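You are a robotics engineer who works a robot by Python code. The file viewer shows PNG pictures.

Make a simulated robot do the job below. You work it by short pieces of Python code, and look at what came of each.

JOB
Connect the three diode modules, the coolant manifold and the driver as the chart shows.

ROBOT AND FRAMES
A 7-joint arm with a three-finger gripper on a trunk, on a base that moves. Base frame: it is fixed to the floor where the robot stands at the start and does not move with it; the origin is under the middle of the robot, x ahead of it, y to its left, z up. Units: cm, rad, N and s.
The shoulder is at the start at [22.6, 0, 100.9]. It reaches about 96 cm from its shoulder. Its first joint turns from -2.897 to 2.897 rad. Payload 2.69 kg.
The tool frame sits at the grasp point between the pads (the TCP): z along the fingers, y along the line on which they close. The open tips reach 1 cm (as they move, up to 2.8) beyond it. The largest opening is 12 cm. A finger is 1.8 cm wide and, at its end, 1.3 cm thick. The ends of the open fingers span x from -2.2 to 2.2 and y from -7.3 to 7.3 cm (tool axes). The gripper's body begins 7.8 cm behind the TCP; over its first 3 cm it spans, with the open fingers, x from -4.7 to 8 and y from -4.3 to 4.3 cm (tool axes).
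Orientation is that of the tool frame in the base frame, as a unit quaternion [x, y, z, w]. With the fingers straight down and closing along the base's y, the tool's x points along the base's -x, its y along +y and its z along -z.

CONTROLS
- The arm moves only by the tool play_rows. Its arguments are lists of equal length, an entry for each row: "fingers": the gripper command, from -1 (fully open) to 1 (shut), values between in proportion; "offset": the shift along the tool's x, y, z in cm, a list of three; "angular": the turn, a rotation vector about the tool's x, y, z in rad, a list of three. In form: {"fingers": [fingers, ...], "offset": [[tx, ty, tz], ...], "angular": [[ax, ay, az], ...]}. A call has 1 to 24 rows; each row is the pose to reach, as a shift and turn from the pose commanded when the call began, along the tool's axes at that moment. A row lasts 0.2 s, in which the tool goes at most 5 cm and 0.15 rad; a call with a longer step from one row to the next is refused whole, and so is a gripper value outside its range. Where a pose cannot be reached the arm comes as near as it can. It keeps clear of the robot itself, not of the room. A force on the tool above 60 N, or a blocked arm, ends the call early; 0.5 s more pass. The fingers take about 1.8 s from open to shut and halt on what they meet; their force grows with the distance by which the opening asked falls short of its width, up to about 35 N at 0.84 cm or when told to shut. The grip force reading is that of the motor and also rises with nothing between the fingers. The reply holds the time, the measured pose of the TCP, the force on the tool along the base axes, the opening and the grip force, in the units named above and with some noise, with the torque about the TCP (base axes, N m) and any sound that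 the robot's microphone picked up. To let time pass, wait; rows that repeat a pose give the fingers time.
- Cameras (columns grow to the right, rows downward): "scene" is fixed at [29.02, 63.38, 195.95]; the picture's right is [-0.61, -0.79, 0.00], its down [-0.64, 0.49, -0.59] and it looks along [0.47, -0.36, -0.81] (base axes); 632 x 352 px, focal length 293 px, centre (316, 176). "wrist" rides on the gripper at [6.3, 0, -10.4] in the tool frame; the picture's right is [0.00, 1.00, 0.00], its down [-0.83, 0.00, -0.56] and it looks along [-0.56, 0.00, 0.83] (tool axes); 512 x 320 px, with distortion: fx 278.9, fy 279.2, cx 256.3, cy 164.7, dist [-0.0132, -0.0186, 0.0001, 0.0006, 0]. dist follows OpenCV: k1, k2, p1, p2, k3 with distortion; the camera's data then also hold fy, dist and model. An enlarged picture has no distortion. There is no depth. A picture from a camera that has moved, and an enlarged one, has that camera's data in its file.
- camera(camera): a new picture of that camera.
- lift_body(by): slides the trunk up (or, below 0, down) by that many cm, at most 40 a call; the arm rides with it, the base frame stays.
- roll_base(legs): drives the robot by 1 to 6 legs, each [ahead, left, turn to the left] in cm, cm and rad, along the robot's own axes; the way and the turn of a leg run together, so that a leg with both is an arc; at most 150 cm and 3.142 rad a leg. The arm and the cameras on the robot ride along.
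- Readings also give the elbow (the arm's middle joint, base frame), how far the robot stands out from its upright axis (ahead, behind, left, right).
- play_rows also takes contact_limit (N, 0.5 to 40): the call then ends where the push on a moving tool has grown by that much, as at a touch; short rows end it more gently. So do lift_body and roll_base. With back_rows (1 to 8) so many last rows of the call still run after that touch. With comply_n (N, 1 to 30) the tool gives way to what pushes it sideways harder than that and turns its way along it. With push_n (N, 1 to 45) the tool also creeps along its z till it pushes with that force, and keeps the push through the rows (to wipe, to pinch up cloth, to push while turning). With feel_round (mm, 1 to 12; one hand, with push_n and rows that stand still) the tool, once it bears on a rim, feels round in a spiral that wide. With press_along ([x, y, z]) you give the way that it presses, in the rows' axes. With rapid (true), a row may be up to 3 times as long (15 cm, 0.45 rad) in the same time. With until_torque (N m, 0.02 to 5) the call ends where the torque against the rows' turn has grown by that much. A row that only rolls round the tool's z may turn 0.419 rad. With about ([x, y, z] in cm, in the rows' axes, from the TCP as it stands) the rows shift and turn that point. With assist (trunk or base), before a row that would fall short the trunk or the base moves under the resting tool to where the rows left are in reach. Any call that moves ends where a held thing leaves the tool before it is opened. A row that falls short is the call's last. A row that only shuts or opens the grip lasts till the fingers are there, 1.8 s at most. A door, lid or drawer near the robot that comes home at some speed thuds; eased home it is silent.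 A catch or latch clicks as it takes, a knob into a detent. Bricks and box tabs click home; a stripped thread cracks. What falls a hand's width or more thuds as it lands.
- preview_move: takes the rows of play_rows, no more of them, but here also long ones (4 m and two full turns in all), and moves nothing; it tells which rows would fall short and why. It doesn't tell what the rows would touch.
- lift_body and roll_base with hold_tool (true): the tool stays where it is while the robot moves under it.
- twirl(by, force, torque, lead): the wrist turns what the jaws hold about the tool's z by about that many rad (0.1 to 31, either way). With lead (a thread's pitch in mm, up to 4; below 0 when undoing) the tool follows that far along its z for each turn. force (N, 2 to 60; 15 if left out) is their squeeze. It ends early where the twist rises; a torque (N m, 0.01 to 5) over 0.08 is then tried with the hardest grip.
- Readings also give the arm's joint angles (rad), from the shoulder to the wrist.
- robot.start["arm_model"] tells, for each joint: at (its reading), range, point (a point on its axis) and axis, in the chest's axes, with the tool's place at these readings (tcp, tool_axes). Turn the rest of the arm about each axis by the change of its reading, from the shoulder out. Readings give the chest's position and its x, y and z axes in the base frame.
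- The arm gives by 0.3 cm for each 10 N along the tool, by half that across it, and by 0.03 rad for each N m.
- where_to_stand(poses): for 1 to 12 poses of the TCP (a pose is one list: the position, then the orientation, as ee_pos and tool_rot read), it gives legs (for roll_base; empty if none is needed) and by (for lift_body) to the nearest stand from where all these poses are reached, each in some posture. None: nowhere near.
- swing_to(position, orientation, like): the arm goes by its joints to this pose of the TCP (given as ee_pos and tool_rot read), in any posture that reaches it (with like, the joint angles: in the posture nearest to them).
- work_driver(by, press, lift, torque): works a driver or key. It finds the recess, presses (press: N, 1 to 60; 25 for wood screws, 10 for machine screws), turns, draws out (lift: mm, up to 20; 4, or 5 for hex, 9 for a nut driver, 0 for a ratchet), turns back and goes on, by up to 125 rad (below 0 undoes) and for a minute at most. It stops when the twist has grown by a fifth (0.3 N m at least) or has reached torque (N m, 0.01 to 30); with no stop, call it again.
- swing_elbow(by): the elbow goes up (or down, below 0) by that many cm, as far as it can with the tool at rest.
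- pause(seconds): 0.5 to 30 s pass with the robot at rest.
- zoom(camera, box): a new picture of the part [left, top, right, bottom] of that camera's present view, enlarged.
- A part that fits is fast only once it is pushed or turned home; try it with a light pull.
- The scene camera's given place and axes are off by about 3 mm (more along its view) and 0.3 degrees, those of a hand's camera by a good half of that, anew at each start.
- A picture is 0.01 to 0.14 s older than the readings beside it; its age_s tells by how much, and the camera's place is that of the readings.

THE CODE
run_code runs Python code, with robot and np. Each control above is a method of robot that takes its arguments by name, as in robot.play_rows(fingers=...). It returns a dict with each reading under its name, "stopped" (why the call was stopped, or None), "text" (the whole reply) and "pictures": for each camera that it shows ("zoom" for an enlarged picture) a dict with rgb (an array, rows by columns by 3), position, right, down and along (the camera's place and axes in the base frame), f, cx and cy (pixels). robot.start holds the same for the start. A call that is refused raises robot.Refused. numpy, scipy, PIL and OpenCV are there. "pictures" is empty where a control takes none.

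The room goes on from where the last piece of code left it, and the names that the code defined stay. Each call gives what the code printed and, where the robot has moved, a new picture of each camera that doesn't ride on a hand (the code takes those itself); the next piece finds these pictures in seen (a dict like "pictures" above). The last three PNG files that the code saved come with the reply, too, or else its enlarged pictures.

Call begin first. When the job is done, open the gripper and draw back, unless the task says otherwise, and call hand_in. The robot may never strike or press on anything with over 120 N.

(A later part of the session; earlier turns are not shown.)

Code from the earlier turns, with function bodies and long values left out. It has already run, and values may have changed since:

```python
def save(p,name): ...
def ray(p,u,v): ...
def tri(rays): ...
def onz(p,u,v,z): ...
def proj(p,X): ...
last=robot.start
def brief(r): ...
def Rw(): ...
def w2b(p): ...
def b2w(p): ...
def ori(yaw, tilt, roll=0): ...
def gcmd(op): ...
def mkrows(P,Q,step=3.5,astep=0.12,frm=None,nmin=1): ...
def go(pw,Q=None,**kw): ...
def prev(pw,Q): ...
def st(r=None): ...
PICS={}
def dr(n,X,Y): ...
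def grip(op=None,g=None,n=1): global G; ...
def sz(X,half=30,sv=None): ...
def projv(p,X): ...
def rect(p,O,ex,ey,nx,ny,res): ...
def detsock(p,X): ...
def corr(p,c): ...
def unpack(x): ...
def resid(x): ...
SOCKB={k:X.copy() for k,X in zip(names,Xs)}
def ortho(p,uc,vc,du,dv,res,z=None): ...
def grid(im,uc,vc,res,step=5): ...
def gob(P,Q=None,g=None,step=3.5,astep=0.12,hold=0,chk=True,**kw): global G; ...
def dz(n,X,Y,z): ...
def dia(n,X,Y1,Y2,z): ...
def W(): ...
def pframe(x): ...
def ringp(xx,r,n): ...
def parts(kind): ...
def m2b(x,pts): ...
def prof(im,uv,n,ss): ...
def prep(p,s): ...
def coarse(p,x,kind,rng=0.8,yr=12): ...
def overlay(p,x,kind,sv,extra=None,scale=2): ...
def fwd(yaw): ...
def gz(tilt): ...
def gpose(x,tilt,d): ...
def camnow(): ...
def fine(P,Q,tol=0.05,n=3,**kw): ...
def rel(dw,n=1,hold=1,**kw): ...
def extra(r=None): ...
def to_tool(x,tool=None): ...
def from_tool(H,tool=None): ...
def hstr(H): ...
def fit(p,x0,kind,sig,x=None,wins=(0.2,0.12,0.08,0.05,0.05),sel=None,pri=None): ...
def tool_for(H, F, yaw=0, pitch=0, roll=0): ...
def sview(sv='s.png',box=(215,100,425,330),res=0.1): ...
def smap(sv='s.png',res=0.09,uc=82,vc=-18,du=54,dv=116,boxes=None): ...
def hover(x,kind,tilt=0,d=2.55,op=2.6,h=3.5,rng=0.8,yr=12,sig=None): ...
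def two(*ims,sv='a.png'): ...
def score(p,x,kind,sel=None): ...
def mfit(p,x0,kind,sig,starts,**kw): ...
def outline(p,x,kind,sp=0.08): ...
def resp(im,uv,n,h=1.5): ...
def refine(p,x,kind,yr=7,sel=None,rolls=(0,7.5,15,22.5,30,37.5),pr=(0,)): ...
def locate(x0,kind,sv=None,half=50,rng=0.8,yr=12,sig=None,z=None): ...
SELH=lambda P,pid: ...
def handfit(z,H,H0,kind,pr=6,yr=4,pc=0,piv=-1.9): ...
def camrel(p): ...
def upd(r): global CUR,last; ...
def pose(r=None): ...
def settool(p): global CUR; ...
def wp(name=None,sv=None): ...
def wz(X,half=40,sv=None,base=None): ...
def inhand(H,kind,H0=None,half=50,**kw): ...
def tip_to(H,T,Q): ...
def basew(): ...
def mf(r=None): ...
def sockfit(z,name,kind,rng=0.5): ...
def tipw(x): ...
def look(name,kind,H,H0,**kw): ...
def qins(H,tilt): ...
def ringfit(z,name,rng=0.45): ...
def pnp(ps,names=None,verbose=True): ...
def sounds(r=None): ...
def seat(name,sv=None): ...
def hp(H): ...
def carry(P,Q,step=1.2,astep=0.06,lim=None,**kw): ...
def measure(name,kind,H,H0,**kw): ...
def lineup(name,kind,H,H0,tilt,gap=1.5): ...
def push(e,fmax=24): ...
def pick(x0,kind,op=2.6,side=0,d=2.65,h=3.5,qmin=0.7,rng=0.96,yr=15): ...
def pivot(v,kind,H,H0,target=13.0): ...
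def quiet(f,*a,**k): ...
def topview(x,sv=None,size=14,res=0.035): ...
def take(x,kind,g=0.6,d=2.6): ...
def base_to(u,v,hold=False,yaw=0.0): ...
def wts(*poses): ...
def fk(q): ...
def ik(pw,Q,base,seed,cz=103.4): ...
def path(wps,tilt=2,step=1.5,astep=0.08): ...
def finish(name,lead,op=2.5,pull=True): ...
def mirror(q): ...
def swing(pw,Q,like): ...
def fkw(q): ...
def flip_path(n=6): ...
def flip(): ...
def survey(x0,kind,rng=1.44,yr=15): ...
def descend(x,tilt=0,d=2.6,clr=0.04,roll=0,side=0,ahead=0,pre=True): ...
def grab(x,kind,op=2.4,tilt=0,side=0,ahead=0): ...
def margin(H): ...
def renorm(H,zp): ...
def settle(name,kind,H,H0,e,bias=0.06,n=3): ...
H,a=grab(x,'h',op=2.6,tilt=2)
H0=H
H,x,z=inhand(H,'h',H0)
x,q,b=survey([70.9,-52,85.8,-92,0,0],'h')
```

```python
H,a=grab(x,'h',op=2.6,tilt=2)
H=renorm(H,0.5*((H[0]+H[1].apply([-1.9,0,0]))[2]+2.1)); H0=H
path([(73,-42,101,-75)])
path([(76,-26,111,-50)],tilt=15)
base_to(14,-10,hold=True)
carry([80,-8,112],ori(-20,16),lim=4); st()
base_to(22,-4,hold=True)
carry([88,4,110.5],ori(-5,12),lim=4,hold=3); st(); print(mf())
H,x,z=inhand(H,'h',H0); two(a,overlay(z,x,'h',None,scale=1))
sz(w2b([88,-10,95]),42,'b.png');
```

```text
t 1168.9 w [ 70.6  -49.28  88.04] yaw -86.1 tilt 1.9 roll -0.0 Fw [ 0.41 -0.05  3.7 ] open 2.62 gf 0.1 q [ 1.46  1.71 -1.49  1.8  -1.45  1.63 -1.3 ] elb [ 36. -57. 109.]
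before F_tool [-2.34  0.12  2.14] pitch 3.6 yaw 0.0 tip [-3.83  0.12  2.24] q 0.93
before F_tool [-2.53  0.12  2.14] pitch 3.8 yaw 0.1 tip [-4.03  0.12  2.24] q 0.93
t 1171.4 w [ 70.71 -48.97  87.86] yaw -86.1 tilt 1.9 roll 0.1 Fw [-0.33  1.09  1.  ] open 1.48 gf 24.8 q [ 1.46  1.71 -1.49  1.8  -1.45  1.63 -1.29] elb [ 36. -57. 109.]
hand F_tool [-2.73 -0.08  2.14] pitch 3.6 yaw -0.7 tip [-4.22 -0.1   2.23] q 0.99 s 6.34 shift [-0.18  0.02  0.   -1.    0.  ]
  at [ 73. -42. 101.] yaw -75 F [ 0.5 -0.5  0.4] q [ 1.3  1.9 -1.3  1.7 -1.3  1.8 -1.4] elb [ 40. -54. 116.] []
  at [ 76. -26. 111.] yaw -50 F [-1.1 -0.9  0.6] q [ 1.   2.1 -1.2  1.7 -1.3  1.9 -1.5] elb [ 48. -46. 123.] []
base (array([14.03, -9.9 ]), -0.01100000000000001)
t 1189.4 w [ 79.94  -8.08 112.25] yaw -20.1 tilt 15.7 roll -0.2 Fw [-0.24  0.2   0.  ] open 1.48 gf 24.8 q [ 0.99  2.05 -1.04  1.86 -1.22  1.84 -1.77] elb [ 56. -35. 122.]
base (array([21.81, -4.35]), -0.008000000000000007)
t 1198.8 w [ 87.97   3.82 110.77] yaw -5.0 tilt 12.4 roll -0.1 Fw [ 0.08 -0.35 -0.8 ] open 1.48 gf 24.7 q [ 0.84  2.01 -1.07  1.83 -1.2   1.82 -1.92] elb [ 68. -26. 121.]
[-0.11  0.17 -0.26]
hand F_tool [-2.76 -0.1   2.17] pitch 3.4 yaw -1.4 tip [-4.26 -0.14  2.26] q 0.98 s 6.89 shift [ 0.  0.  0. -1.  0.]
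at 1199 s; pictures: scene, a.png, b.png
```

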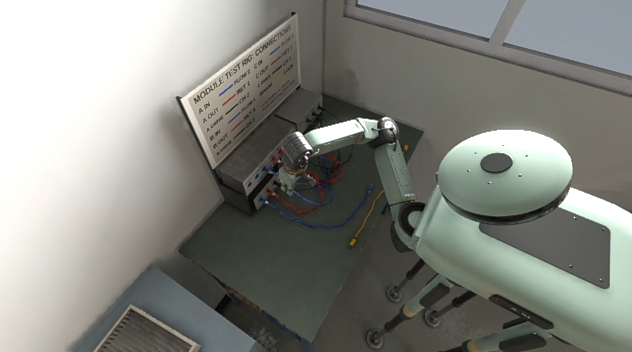

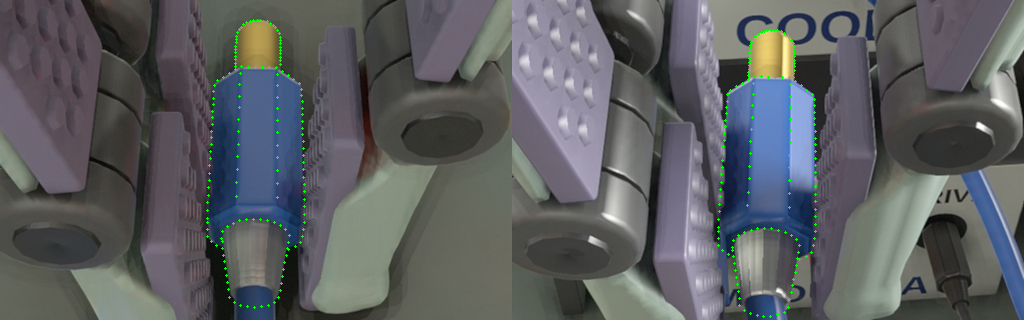

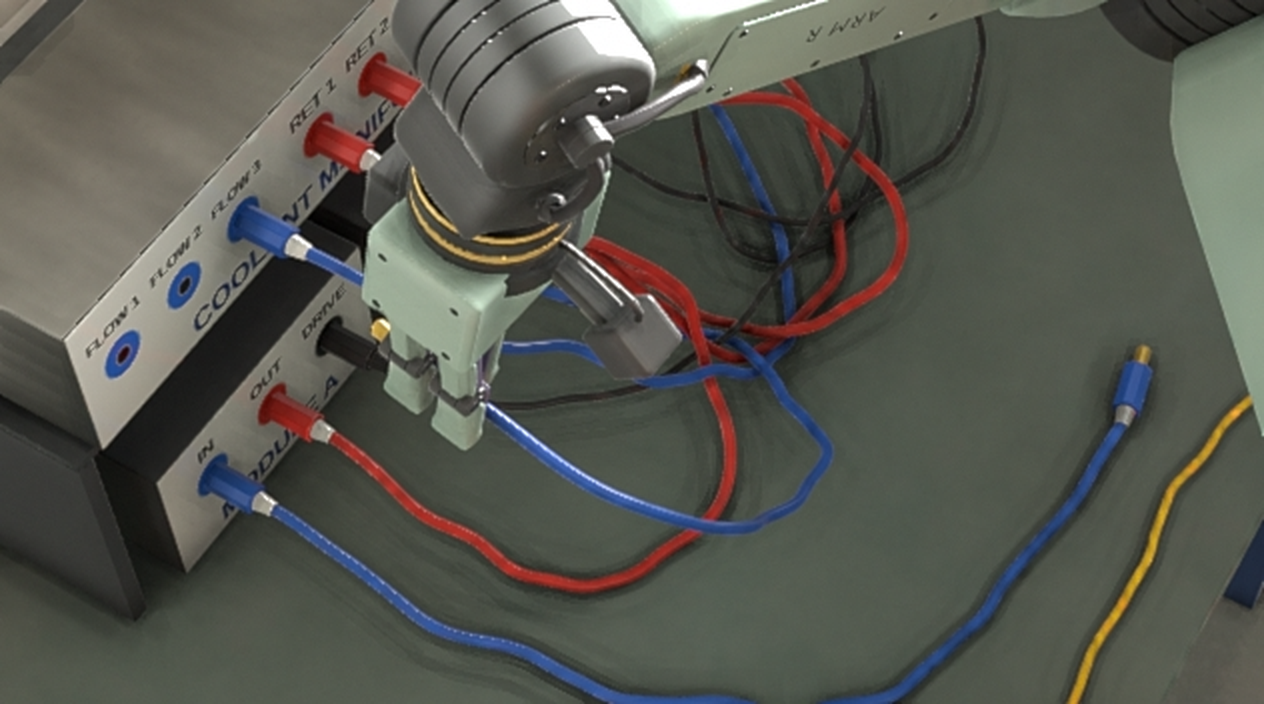

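```python
carry([93,7.5,108.5],ori(0,6),lim=4,hold=3); print(mf())
carry([96.5,7.85,107],ori(0,2.5),lim=4,hold=3); print(mf()); st()
H,x,z=inhand(H,'h',H0)
H,e,b=lineup('FLOW1','h',H,H0,2.5); H,e,_=settle('FLOW1','h',H,H0,e); two(b); print(mf())
sz(w2b([90,-8,95]),42,'b.png');
```

```text
[-0.09 -0.37 -0.56]
[ 0.05 -0.05 -0.46]
t 1204.8 w [ 96.41   7.77 106.98] yaw 0.1 tilt 2.5 roll 0.0 Fw [-0.46 -0.36 -0.7 ] open 1.48 gf 24.6 q [ 0.56  1.96 -1.28  1.45 -1.24  1.86 -2.15] elb [ 74. -19. 119.]
hand F_tool [-2.77 -0.1   2.2 ] pitch 4.3 yaw -1.3 tip [-4.26 -0.14  2.31] q 0.93 s 6.81 shift [0. 0. 1. 0. 0.]
hand F_tool [-2.76 -0.11  2.2 ] pitch 4.1 yaw -1.5 tip [-4.25 -0.15  2.3 ] q 0.95 s 6.83 shift [ 0.   -0.02  0.    0.    0.  ]
pnp ['FLOW1', 'FLOW1'] cam shift [-0.03  0.02 -0.01] sd [0.07 0.03 0.07] rms 0.16
  sock d [ 0.   -0.01 -0.05] sq 12.0 err [-1.75 -0.02  0.14] yaw -0.4 pitch 1.5
hand F_tool [-2.76 -0.11  2.16] pitch 3.2 yaw -1.3 tip [-4.26 -0.14  2.25] q 0.86 s 6.83 shift [0. 0. 0. 0. 0.]
pnp ['FLOW1', 'FLOW1'] cam shift [ 0.04 -0.02  0.03] sd [0.07 0.03 0.07] rms 0.17
  sock d [0.   0.   0.05] sq 11.4 err [-0.62  0.05 -0.05] yaw -0.1 pitch 0.6
t 1206.8 w [ 99.16   8.05 106.33] yaw 1.1 tilt 2.6 roll -0.0 Fw [-0.31  0.87  0.1 ] open 1.48 gf 24.1 q [ 0.5   1.94 -1.32  1.34 -1.29  1.86 -2.24] elb [ 75. -17. 118.]
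hand F_tool [-2.77 -0.11  2.17] pitch 3.2 yaw -1.3 tip [-4.26 -0.14  2.25] q 0.93 s 6.85 shift [0. 0. 1. 0. 0.]
pnp ['FLOW1', 'FLOW1'] cam shift [-0.09 -0.05  0.02] sd [0.07 0.03 0.07] rms 0.22
  sock d [ 0.   -0.03  0.04] sq 10.8 err [-0.56 -0.01  0.06] yaw -0.2 pitch 0.6
[ 0.07 -0.33 -0.4 ]
at 1208 s; pictures: scene, a.png, b.png
```

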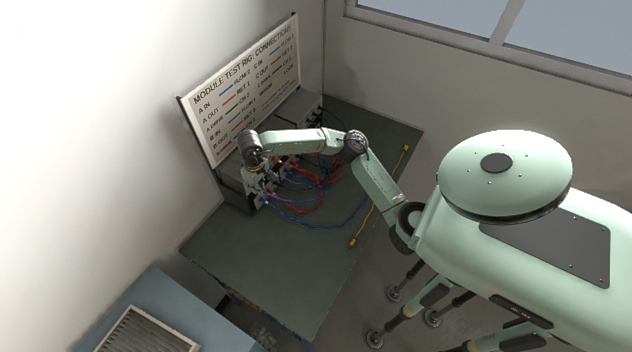

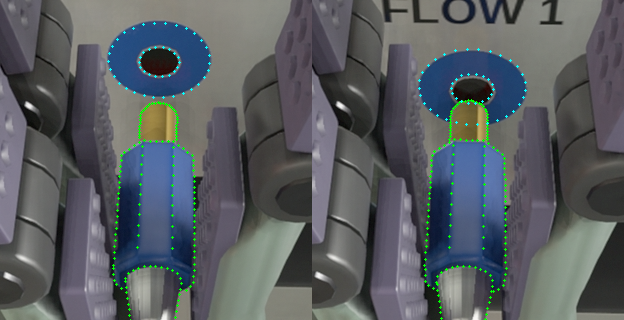

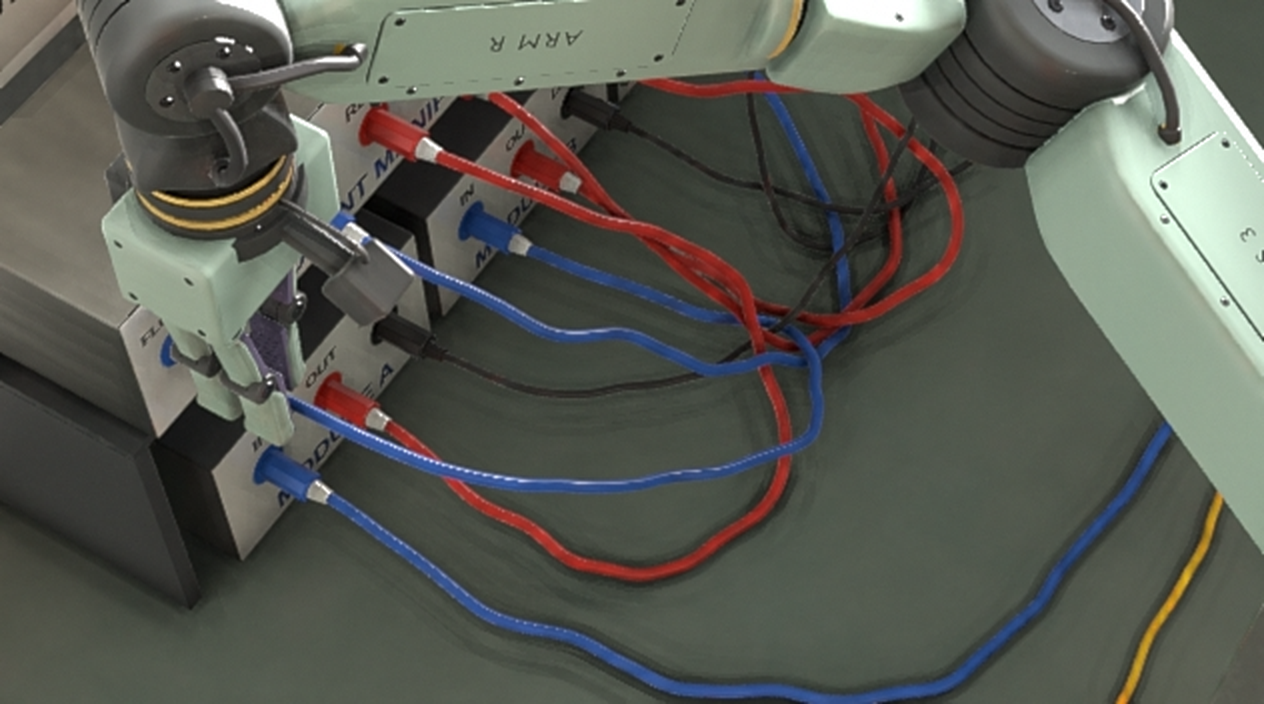

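```python
ok=push(e-[0,0,0.06])
if ok:
    a=finish('FLOW1','B2',op=2.4); two(a)
    go([92,6,113],ori(-5,22)); base_to(9,-14); go([68,-24,104],ori(-75,5)); st()
    x,q,b=survey([67.3,-28.2,85.8,-78,0,0],'h'); two(a,b); st()
else: wz(SOCKB['FLOW1'],50,'a.png')
```

```text
depth -0.08 [-0.4  -0.51 -0.5 ] []
  depth 0.23 [-2.93 -0.2   0.35] []
  depth 0.20 [-5.46  0.55 -0.23] []
  depth 0.60 [-5.46 -0.5  -0.03] []
  depth 0.78 [-11.02  -1.55   0.97] []
  depth 0.83 [-14.36  -1.72  -0.9 ] []
  depth 1.36 [-13.82  -1.58  -1.19] ['heard: snap']
  home [101.21   7.86 106.69] [-17.98  -2.16  -1.7 ] []
  pull [-0.04 -0.02 -0.06] [ 2.31  1.59 -0.25] []
seat FLOW1 gap 0.04 [ 0.14 -0.1  24.85] q 0.96
base (array([  9.15, -14.03]), -0.0030000000000000027)
t 1230.9 w [ 68.   -24.   104.11] yaw -74.7 tilt 5.1 roll -0.1 Fw [ 0.35  0.08 -0.5 ] open 2.39 gf 0.0 q [ 1.35  1.93 -1.1   2.04 -1.1   1.83 -1.03] elb [ 42. -46. 118.]
plug [ 67.19 -27.98  85.8  -78.69   0.66  25.98] q 0.95 s 6.23
t 1232.2 w [ 66.55 -25.56  94.36] yaw -78.1 tilt -0.1 roll 0.2 Fw [ 0.67  0.06 -0.5 ] open 7.95 gf 0.1 q [ 1.45  1.76 -1.26  2.19 -1.23  1.71 -0.99] elb [ 39. -48. 112.]
at 1232 s; pictures: scene, a.png
```

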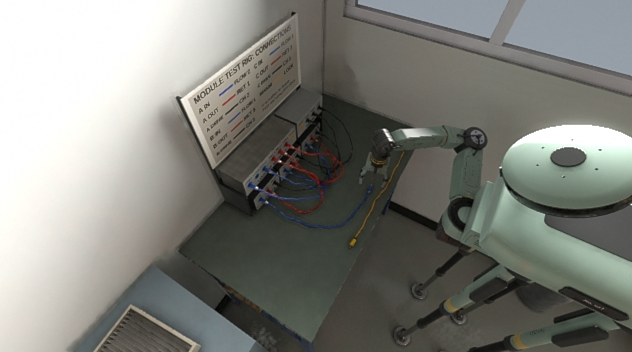

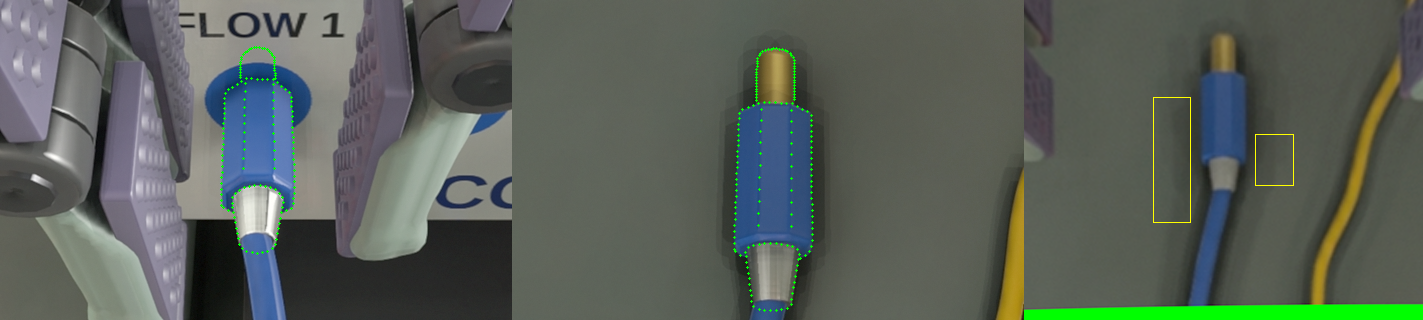

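```python
H,a=grab(x,'h',op=2.6,tilt=2)
H=renorm(H,0.5*((H[0]+H[1].apply([-1.9,0,0]))[2]+2.1)); H0=H
path([(70,-19,100,-60)])
path([(78,-5,110,-25)],tilt=14)
base_to(22,-8,hold=True)
carry([90,3,110.5],ori(-3,10),lim=4); H,x,z=inhand(H,'h',H0)
carry([96.7,3.35,107.5],ori(0,3),lim=4,hold=3); print(mf()); st()
H,e,b=lineup('FLOW2','h',H,H0,2.5); H,e,_=settle('FLOW2','h',H,H0,e); two(a,b); print(mf())
sz(w2b([90,-5,95]),42,'b.png');
```

```text
t 1238.4 w [ 66.77 -25.4   88.06] yaw -79.1 tilt 1.9 roll 0.3 Fw [-0.23  1.06 -0.2 ] open 2.62 gf 0.1 q [ 1.44  1.71 -1.41  2.26 -1.39  1.62 -0.93] elb [ 40. -49. 110.]
before F_tool [-2.49 -0.05  2.39] pitch 3.2 yaw 0.6 tip [-3.99 -0.03  2.47] q 0.95
t 1240.0 w [ 66.77 -25.4   88.05] yaw -78.8 tilt 2.0 roll 0.3 Fw [-0.42 -0.26  0.5 ] open 1.48 gf 27.1 q [ 1.44  1.71 -1.41  2.26 -1.39  1.62 -0.94] elb [ 40. -49. 110.]
hand F_tool [-2.5  -0.07  2.39] pitch 3.2 yaw -0.5 tip [-3.99 -0.09  2.47] q 1.00 s 6.47 shift [ 0.    0.02  0.   -1.    0.  ]
  at [ 70. -19. 100.] yaw -60 F [ 0.2 -0.5 -0.3] q [ 1.2  1.9 -1.2  2.1 -1.2  1.8 -1.2] elb [ 46. -45. 116.] []
  at [ 78.  -5. 110.] yaw -25 F [ 0.3  1.  -0.8] q [ 0.7  2.  -1.2  1.7 -1.3  1.8 -1.6] elb [ 57. -33. 121.] []
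base (array([22.07, -7.54]), -0.008000000000000007)
hand F_tool [-2.45 -0.09  2.32] pitch 3.8 yaw -1.4 tip [-3.95 -0.12  2.42] q 0.97 s 6.77 shift [ 0.    0.02  1.   -1.    0.  ]
[-0.   -0.22 -0.56]
t 1260.1 w [ 96.69   3.36 107.42] yaw 0.0 tilt 2.9 roll 0.3 Fw [ 0.1  -0.57 -0.6 ] open 1.48 gf 26.7 q [ 0.56  1.92 -1.23  1.44 -1.29  1.9  -2.16] elb [ 75. -23. 117.]
hand F_tool [-2.45 -0.1   2.32] pitch 4.0 yaw -1.5 tip [-3.94 -0.14  2.43] q 0.90 s 6.88 shift [ 0.   -0.02  0.    0.    0.  ]
pnp ['FLOW2', 'FLOW2'] cam shift [-0.01  0.    0.01] sd [0.07 0.03 0.07] rms 0.17
  sock d [ 0.   -0.02 -0.04] sq 12.0 err [-1.7   0.06  0.  ] yaw -0.1 pitch 1.7
hand F_tool [-2.46 -0.09  2.31] pitch 3.7 yaw -1.3 tip [-3.95 -0.13  2.41] q 0.88 s 6.78 shift [-0.03 -0.02  0.    0.    0.  ]
pnp ['FLOW2', 'FLOW2'] cam shift [-0.11 -0.07 -0.01] sd [0.06 0.03 0.07] rms 0.23
  sock d [ 0.   -0.03  0.03] sq 11.4 err [-0.76  0.05  0.02] yaw 0.2 pitch 1.4
t 1262.2 w [ 99.34   3.45 106.61] yaw 1.5 tilt 2.1 roll 0.2 Fw [-0.02 -0.32 -0.9 ] open 1.48 gf 27.3 q [ 0.5   1.91 -1.27  1.33 -1.33  1.9  -2.25] elb [ 76. -21. 116.]
[ 0.45 -0.12 -0.02]
at 1262 s; pictures: scene, a.png, b.png
```

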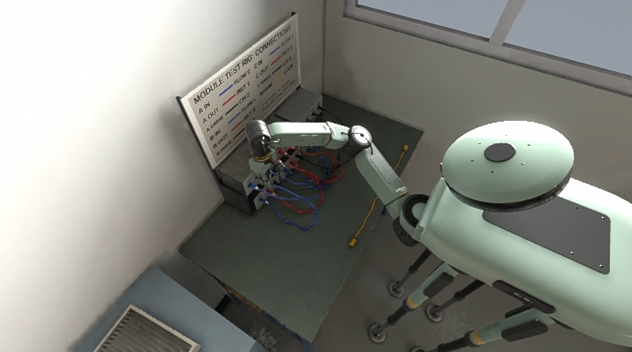

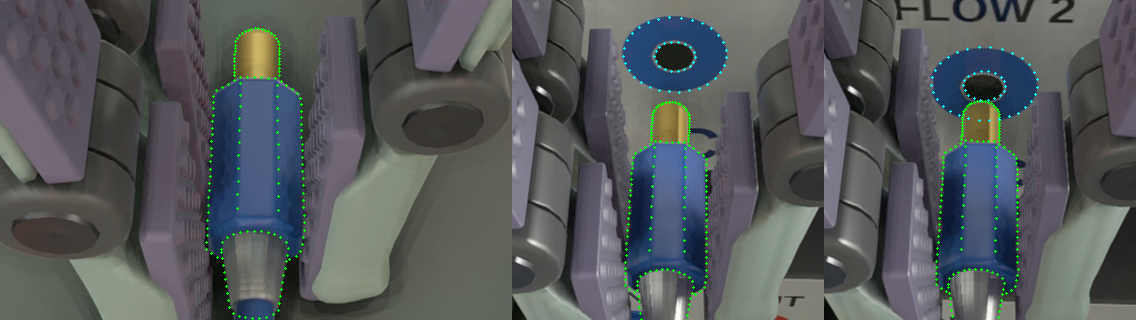

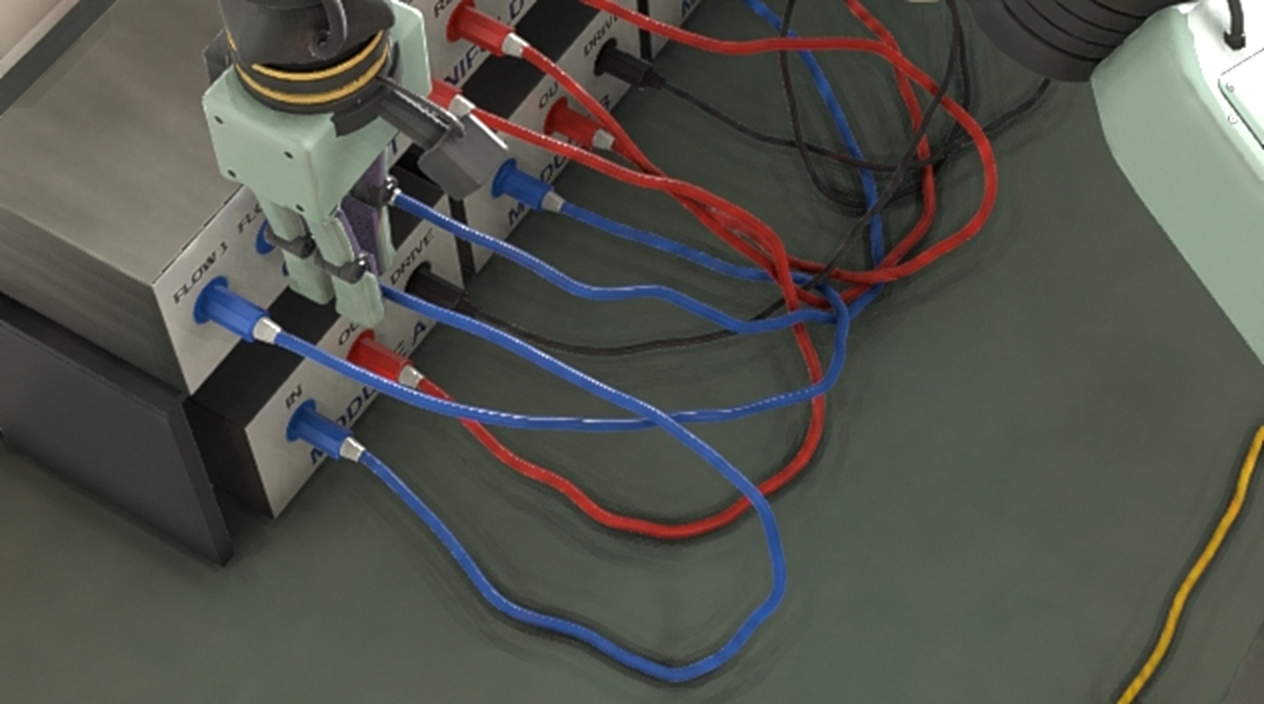

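```python
ok=push(e-[0,0.02,0.06])
if ok:
    a=finish('FLOW2','B3',op=2.2); two(a)
    go([92,2,114],ori(-5,22)); base_to(6,-22); go([66,-40,104],ori(-30,5)); 
    go([61,-58,95],ori(-15,5),g=gcmd(8),hold=3); st()
    PICS['y1']=wz(w2b([62,-59.3,85.8]),40,'b.png')
    go([62,-57.5,93.5],ori(-90,0),hold=3); st()
    PICS['y2']=wz(w2b([62,-59.3,85.8]),45,'c.png')
else: wz(SOCKB['FLOW2'],50,'a.png')
```

```text
depth -0.10 [-2.12  0.12  0.73] []
  depth 0.14 [-4.    0.42  1.78] []
  depth 0.44 [-4.09  0.81  1.5 ] []
  depth 0.50 [-7.17  0.95  0.87] []
  depth 0.74 [-12.77  -0.53   0.28] []
  depth 1.12 [-12.81   0.09  -0.65] []
  depth 1.30 [-13.57  -0.3    0.24] ['heard: snap']
  home [101.52   3.37 106.75] [-18.36  -0.02  -0.85] []
  pull [-0.24 -0.03  0.11] [5.42 2.82 1.96] []
seat FLOW2 gap 0.04 [ 0.53 -0.47 25.22] q 0.98
base (array([  5.62, -22.42]), -0.0050000000000000044)
t 1289.5 w [ 61.06 -58.14  95.05] yaw -14.9 tilt 5.0 roll -0.2 Fw [ 0.68 -1.01  0.  ] open 7.95 gf 0.1 q [ 1.78  1.69 -1.27  1.85 -1.41  1.74 -2.78] elb [ 24. -58. 109.]
t 1292.4 w [ 62.02 -57.51  93.47] yaw -90.3 tilt -0.1 roll 0.1 Fw [ 1.22 -1.01  0.  ] open 7.95 gf 0.1 q [ 1.73  1.78 -1.4   1.79 -1.32  1.69 -1.47] elb [ 26. -57. 112.]
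at 1292 s; pictures: scene, a.png, b.png, c.png
```

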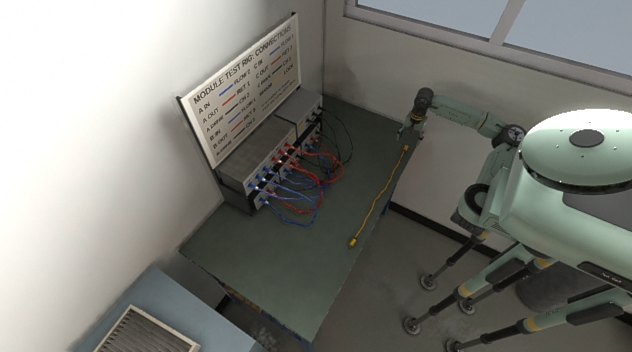

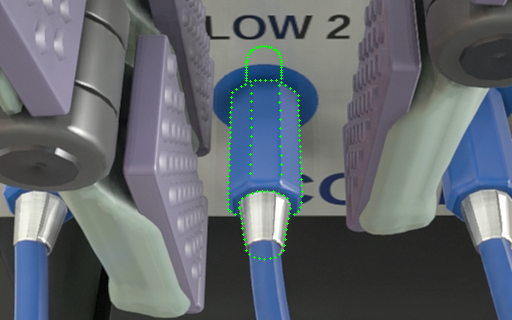

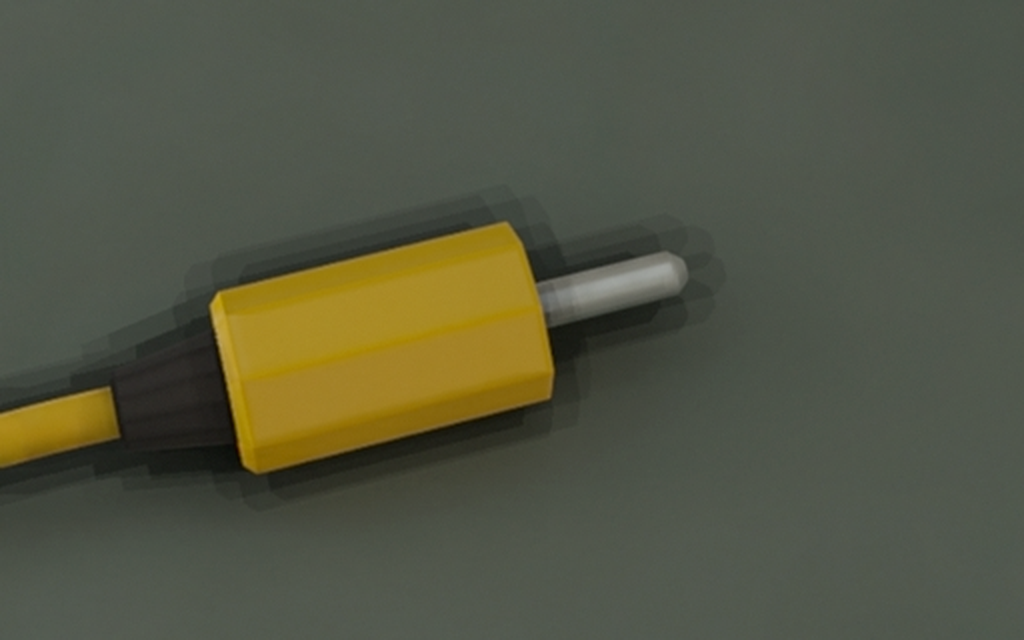

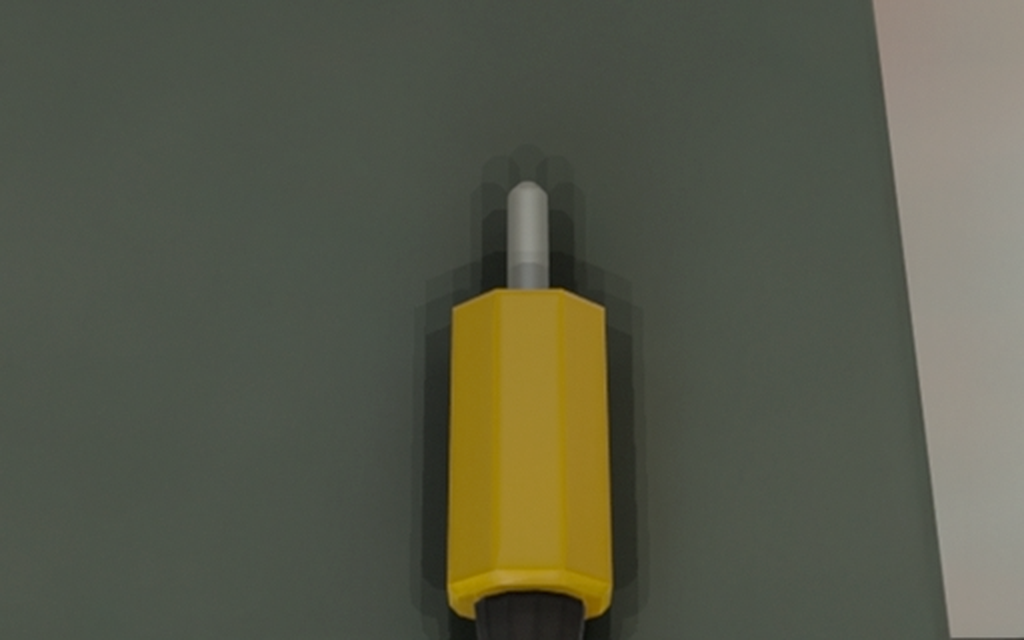

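```python
x,q,z=locate([62,-59.9,85.8,-90,0,0],'y',z=PICS['y1'],rng=1.2); a=overlay(z,x,'y',None,scale=1)
x,q,b=survey(x,'y'); two(a,b); assert q>0.75
H,a=grab(x,'y',op=2.6,tilt=2)
H=renorm(H,0.5*((H[0]+H[1].apply([-1.9,0,0]))[2]+2.1)); H0=H
path([(67,-53,97,-75),(75,-42,108,-40)],tilt=8)
base_to(22,-28,hold=True)
carry([88,-30,110.5],ori(-8,10),lim=4); H,x,z=inhand(H,'y',H0); two(a,overlay(z,x,'y',None,scale=1),sv='b.png')
sz(w2b([78,-20,92]),55,'c.png');
```

```text
plug [ 61.88 -59.29  85.8  -89.98   0.17  20.32] q 0.98 s 6.58
plug [ 61.8  -59.29  85.8  -90.26   0.97  24.98] q 0.93 s 6.73
t 1299.6 w [ 61.75 -56.6   87.84] yaw -90.3 tilt 2.2 roll 0.1 Fw [ 0.16 -1.24  2.4 ] open 2.56 gf 0.1 q [ 1.74  1.73 -1.49  1.89 -1.43  1.61 -1.41] elb [ 26. -58. 110.]
before F_tool [-2.45  0.14  2.18] pitch 3.5 yaw 0.2 tip [-3.94  0.14  2.27] q 0.94
before F_tool [-2.64  0.11  2.27] pitch 3.1 yaw 0.1 tip [-4.14  0.11  2.36] q 0.96
t 1302.1 w [ 61.67 -56.3   87.86] yaw -90.3 tilt 2.1 roll -0.1 Fw [ 0.47 -0.18  1.2 ] open 1.45 gf 28.0 q [ 1.74  1.73 -1.49  1.9  -1.43  1.61 -1.4 ] elb [ 26. -58. 110.]
hand F_tool [-2.8  -0.09  2.25] pitch 2.5 yaw -0.9 tip [-4.3  -0.12  2.32] q 0.97 s 6.68 shift [-0.12 -0.02 -1.   -1.    0.  ]
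  at [ 67. -53.  97.] yaw -75 F [ 0.3 -0.6 -0.1] q [ 1.6  1.9 -1.4  1.8 -1.4  1.7 -1.6] elb [ 31. -57. 115.] []
  at [ 75. -42. 108.] yaw -40 F [-0.1  0.6 -0.7] q [ 1.3  2.  -1.2  1.6 -1.3  1.8 -2. ] elb [ 41. -53. 119.] []
base (array([ 22.21, -27.87]), -0.008000000000000007)
hand F_tool [-2.8  -0.11  2.23] pitch 2.9 yaw -1.2 tip [-4.29 -0.14  2.31] q 0.99 s 6.81 shift [0. 0. 1. 0. 0.]
at 1320 s; pictures: scene, a.png, b.png, c.png
```

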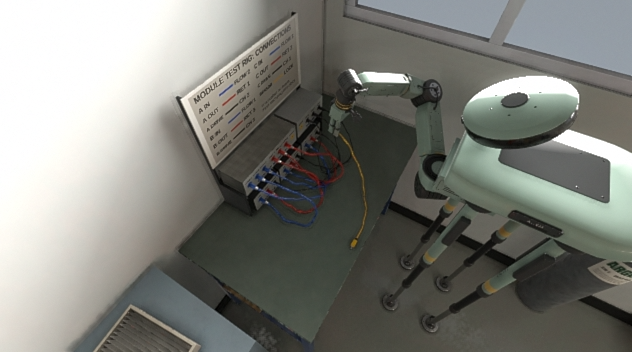

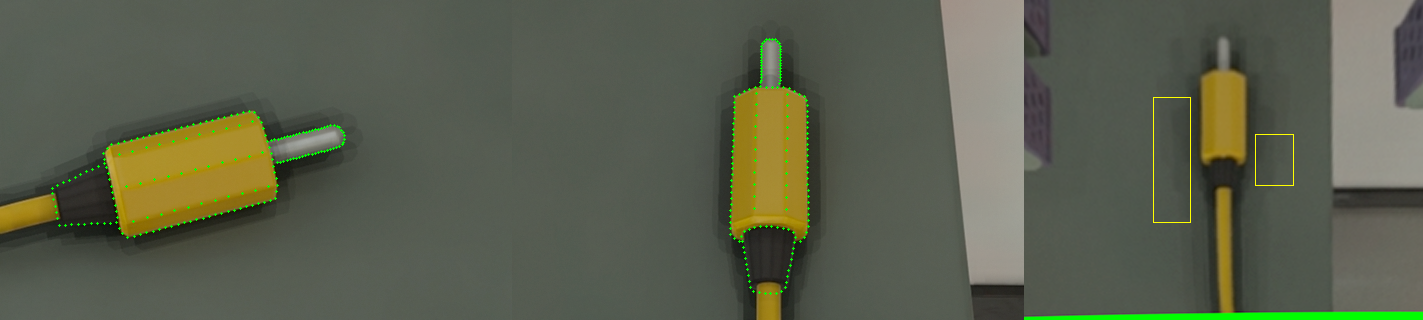

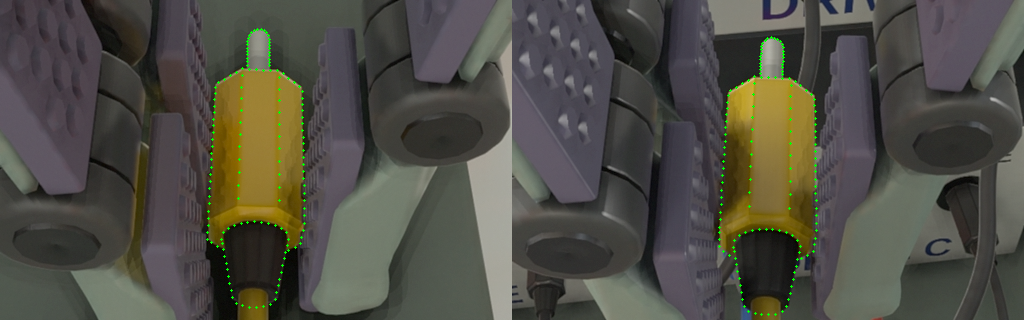

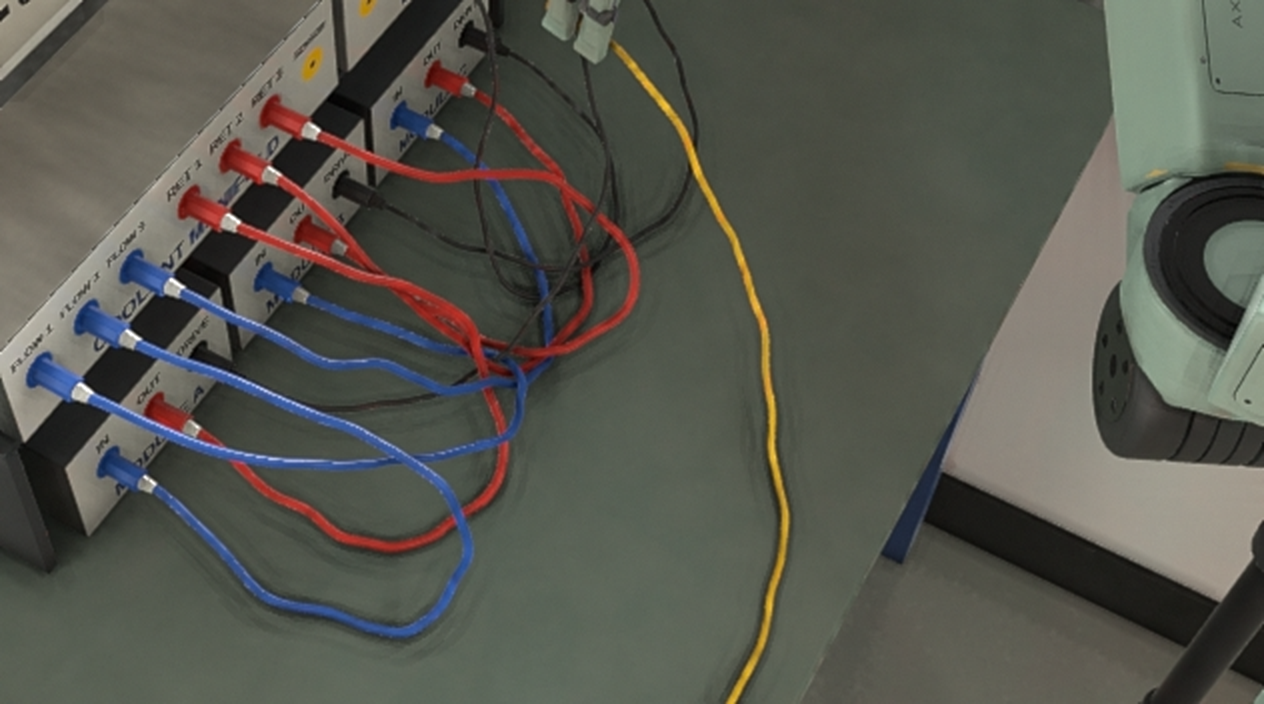

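```python
carry([96.5,-28.1,107.6],ori(0,3),lim=4,hold=3); print(mf()); st()
H,e,b=lineup('LOCK','y',H,H0,2.2); H,e,c=settle('LOCK','y',H,H0,e); two(b) if c is None else two(b,c); print(mf())
```

```text
[-0.22 -0.39 -0.2 ]
t 1324.5 w [ 96.62 -28.15 107.48] yaw -0.2 tilt 2.7 roll 0.1 Fw [ 1.19 -0.25 -0.7 ] open 1.45 gf 28.0 q [ 0.83  1.97 -1.27  1.5  -1.2   1.84 -2.36] elb [ 69. -50. 119.]
hand F_tool [-2.78 -0.1   2.26] pitch 3.7 yaw -1.3 tip [-4.28 -0.14  2.35] q 0.90 s 5.79 shift [ 0.   -0.02  0.    0.    0.  ]
pnp ['LOCK', 'LOCK'] cam shift [-0.11  0.08  0.17] sd [0.07 0.03 0.07] rms 0.40
  sock d [ 0.    0.   -0.08] sq 12.0 err [-1.95  0.03  0.33] yaw 0.3 pitch 1.5
hand F_tool [-2.79 -0.11  2.23] pitch 3.0 yaw -1.5 tip [-4.29 -0.15  2.31] q 0.93 s 6.80 shift [0. 0. 0. 0. 0.]
pnp ['LOCK', 'LOCK'] cam shift [ 0.   -0.03  0.12] sd [0.07 0.03 0.07] rms 0.35
  sock d [0.   0.01 0.03] sq 11.7 err [-0.69  0.06 -0.04] yaw 0.0 pitch 0.8
t 1326.7 w [ 99.06 -28.08 106.44] yaw 1.5 tilt 2.2 roll 0.4 Fw [ 0.72 -0.07  0.3 ] open 1.45 gf 27.5 q [ 0.77  1.95 -1.31  1.41 -1.24  1.84 -2.44] elb [ 71. -49. 118.]
[ 0.07 -0.16 -0.22]
at 1327 s; pictures: scene, a.png
```

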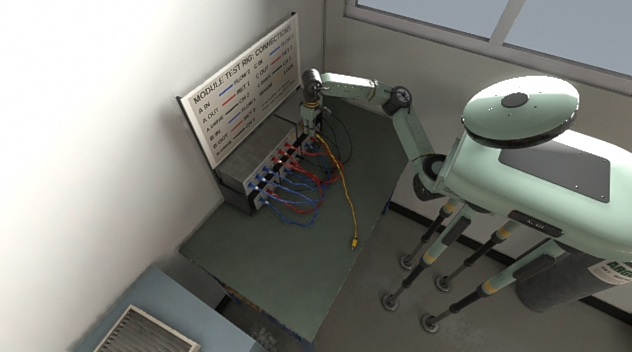

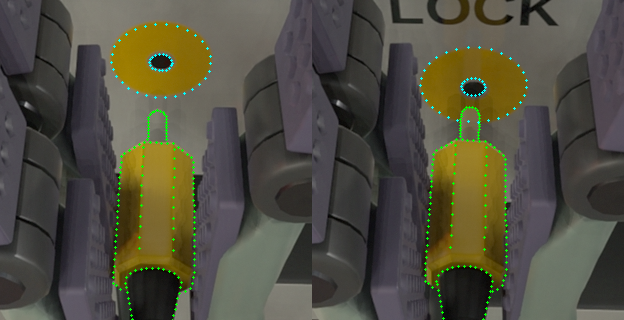

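```python
ok=push(e-[0,0,0.04])
if ok:
    a=finish('LOCK','Y',op=2.4); two(a)
    go([92,-28,114],ori(-5,22)); base_to(4,-14); go([68,-40,108],ori(-60,10)); st()
    smap('b.png')
else: wz(SOCKB['LOCK'],50,'a.png')
```

```text
depth 0.06 [-2.05  0.03  0.96] []
  depth 0.33 [-3.28 -0.9   1.13] []
  depth 0.67 [-3.23 -0.39  1.46] []
  depth 0.82 [-7.14 -1.03  1.86] []
  depth 0.94 [-11.39  -0.97   1.35] []
  depth 1.08 [-9.04 -1.24  0.67] []
  depth 1.37 [-10.12  -0.86   1.38] ['heard: snap']
  home [101.08 -28.17 106.61] [-14.1   -1.63   0.91] []
  pull [-0.04 -0.02 -0.07] [3.08 1.12 2.17] []
seat LOCK gap -0.01 [ 0.26 -1.16 26.59] q 0.96
base (array([  3.85, -13.53]), -0.0040000000000000036)
t 1348.9 w [ 67.93 -39.99 108.11] yaw -59.9 tilt 9.8 roll 0.3 Fw [-0.27 -0.43 -0.7 ] open 2.37 gf 0.1 q [ 1.44  1.94 -1.16  1.69 -1.31  1.88 -1.76] elb [ 34. -47. 118.]
at 1349 s; pictures: scene, a.png, b.png
```

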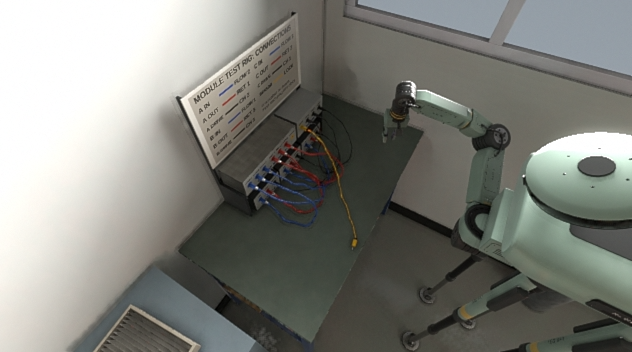

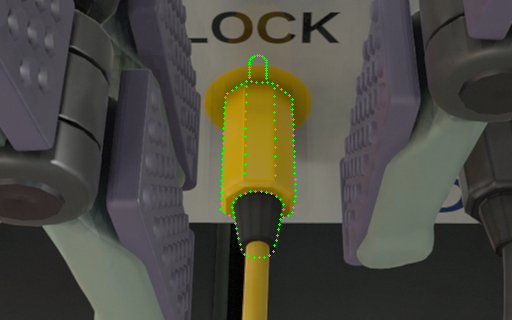

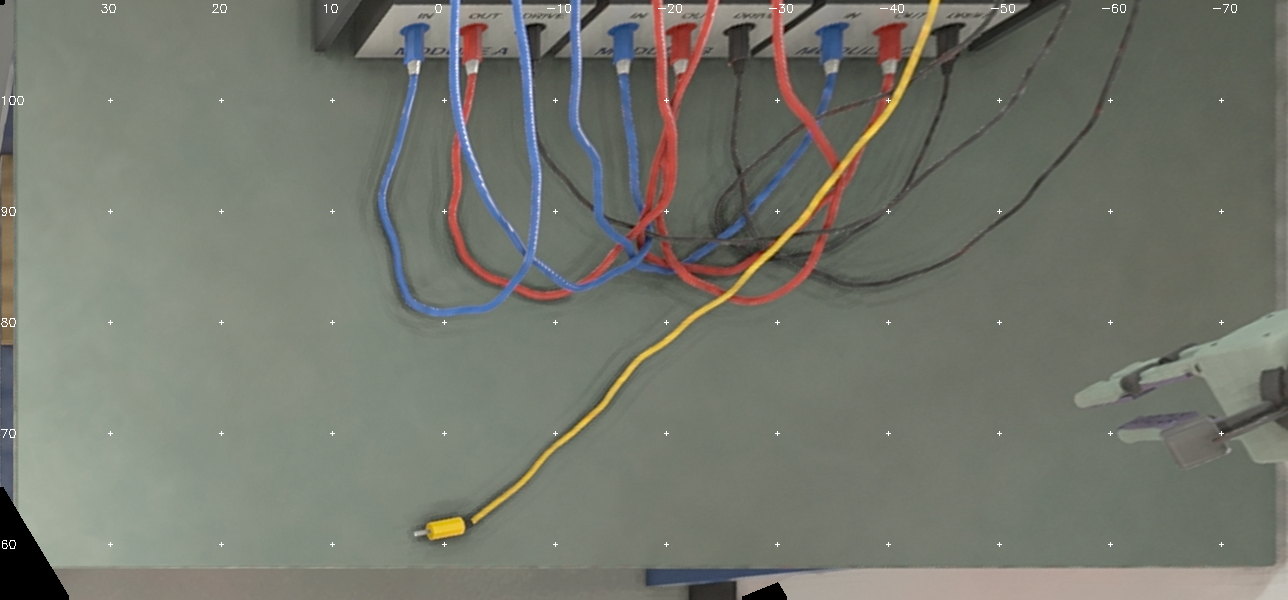

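```python
base_to(0,-10); go([64,-25,104],ori(-80,0)); go([67,-10,104],ori(-90,0))
quiet(flip); st()
x,q,b=survey([61.2,2.0,85.8,102,0,0],'y'); two(b); st()
```

```text
base (array([  0.31, -10.05]), -0.006000000000000005)
t 1366.5 w [ 67.03 -12.04 104.45] yaw 89.0 tilt -0.3 roll 0.1 Fw [ 0.2   0.24 -0.1 ] open 2.37 gf 0.1 q [-0.99  2.01  1.27  1.79  1.06  1.74  0.67] elb [ 43.  14. 120.]
plug [ 61.22   1.78  85.8  100.88   0.76  20.64] q 0.95 s 6.45
t 1368.8 w [61.72 -0.43 94.26] yaw 102.2 tilt 0.2 roll -0.0 Fw [ 0.12 -0.8  -0.3 ] open 8.01 gf 0.0 q [-1.36  1.86  1.35  2.07  1.21  1.62  0.59] elb [ 34.  22. 115.]
at 1369 s; pictures: scene, a.png
```

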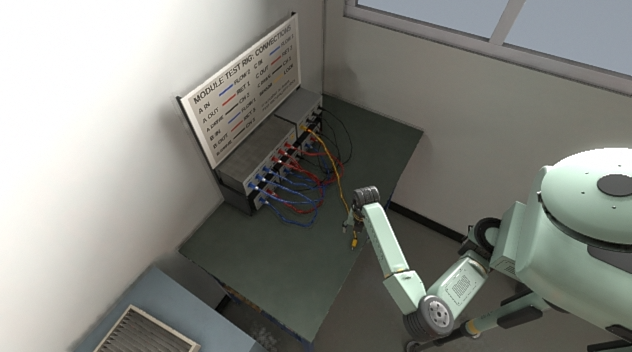

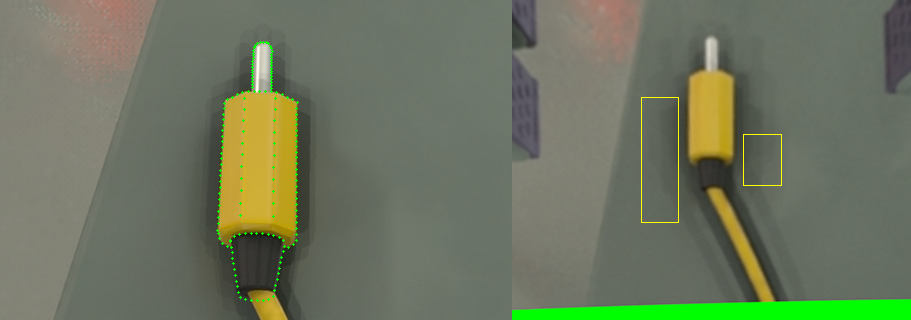

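```python
H,a=grab(x,'y',op=2.6,tilt=2)
H=renorm(H,0.5*((H[0]+H[1].apply([-1.9,0,0]))[2]+2.1)); H0=H
path([(68,-1,98,80)])
path([(78,-5,109,45)],tilt=12)
base_to(22,-14,hold=True)
carry([89,-16,111],ori(12,12),lim=4); H,x,z=inhand(H,'y',H0)
carry([96.5,-21.1,107.6],ori(0,3),lim=4,hold=3); print(mf()); st()
H,e,b=lineup('SENSOR','y',H,H0,2.2); H,e,c=settle('SENSOR','y',H,H0,e); two(a,b) if c is None else two(a,b,c); print(mf())
wp(None,'b.png');
```

```text
t 1375.2 w [61.88 -0.72 87.94] yaw 100.6 tilt 2.3 roll -0.2 Fw [-0.21  0.29 -0.5 ] open 2.54 gf 0.0 q [-1.32  1.81  1.49  2.13  1.35  1.55  0.56] elb [ 35.  22. 113.]
before F_tool [-2.48  0.05  2.27] pitch 3.4 yaw 0.1 tip [-3.98  0.05  2.36] q 0.96
t 1376.8 w [61.87 -0.71 87.94] yaw 100.6 tilt 2.3 roll -0.2 Fw [0.35 0.08 0.1 ] open 1.49 gf 28.5 q [-1.32  1.81  1.49  2.13  1.35  1.55  0.56] elb [ 35.  22. 113.]
hand F_tool [-2.48 -0.08  2.28] pitch 3.9 yaw -0.4 tip [-3.98 -0.09  2.39] q 0.92 s 6.80 shift [ 0.  0.  1. -1.  0.]
  at [68. -1. 98.] yaw 80 F [-0.3 -0.2 -0.5] q [-1.2  1.9  1.3  1.8  1.2  1.7  1. ] elb [ 39.  19. 116.] []
  at [ 78.  -5. 109.] yaw 45 F [ 0.2 -0.1 -0.6] q [-0.9  2.   1.3  1.4  1.4  1.8  1.7] elb [ 46.  11. 121.] []
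base (array([ 21.44, -14.59]), -0.0050000000000000044)
hand F_tool [-2.47 -0.08  2.26] pitch 3.9 yaw -0.3 tip [-3.97 -0.09  2.36] q 0.97 s 7.01 shift [0. 0. 1. 0. 0.]
[ 0.08 -0.15 -0.17]
t 1398.9 w [ 96.41 -21.17 107.68] yaw 0.1 tilt 3.2 roll -0.3 Fw [-0.87 -0.31  0.3 ] open 1.49 gf 28.6 q [-0.68  1.93  1.23  1.47  1.27  1.89  2.23] elb [ 72.   3. 117.]
hand F_tool [-2.45 -0.08  2.26] pitch 3.8 yaw -0.3 tip [-3.95 -0.08  2.36] q 0.93 s 6.53 shift [0. 0. 0. 0. 0.]
pnp ['SENSOR', 'SENSOR'] cam shift [-0.12  0.07  0.19] sd [0.07 0.03 0.07] rms 0.37
  sock d [-0.   -0.03 -0.06] sq 12.0 err [-1.84  0.02  0.18] yaw -0.3 pitch 1.4
hand F_tool [-2.47 -0.08  2.26] pitch 3.8 yaw -0.4 tip [-3.96 -0.09  2.35] q 0.96 s 6.88 shift [-0.03  0.    0.    0.    0.  ]
pnp ['SENSOR', 'SENSOR'] cam shift [-0.   -0.06  0.09] sd [0.07 0.03 0.07] rms 0.32
  sock d [ 0.   -0.04  0.  ] sq 11.5 err [-0.83  0.06  0.06] yaw -0.3 pitch 1.4
t 1400.9 w [ 99.34 -21.08 106.42] yaw 0.0 tilt 2.5 roll 0.1 Fw [ 0.26 -0.42 -0.1 ] open 1.49 gf 27.8 q [-0.62  1.91  1.28  1.36  1.31  1.89  2.31] elb [ 74.   2. 116.]
[-0.18  0.47  0.23]
at 1401 s; pictures: scene, a.png, b.png
```

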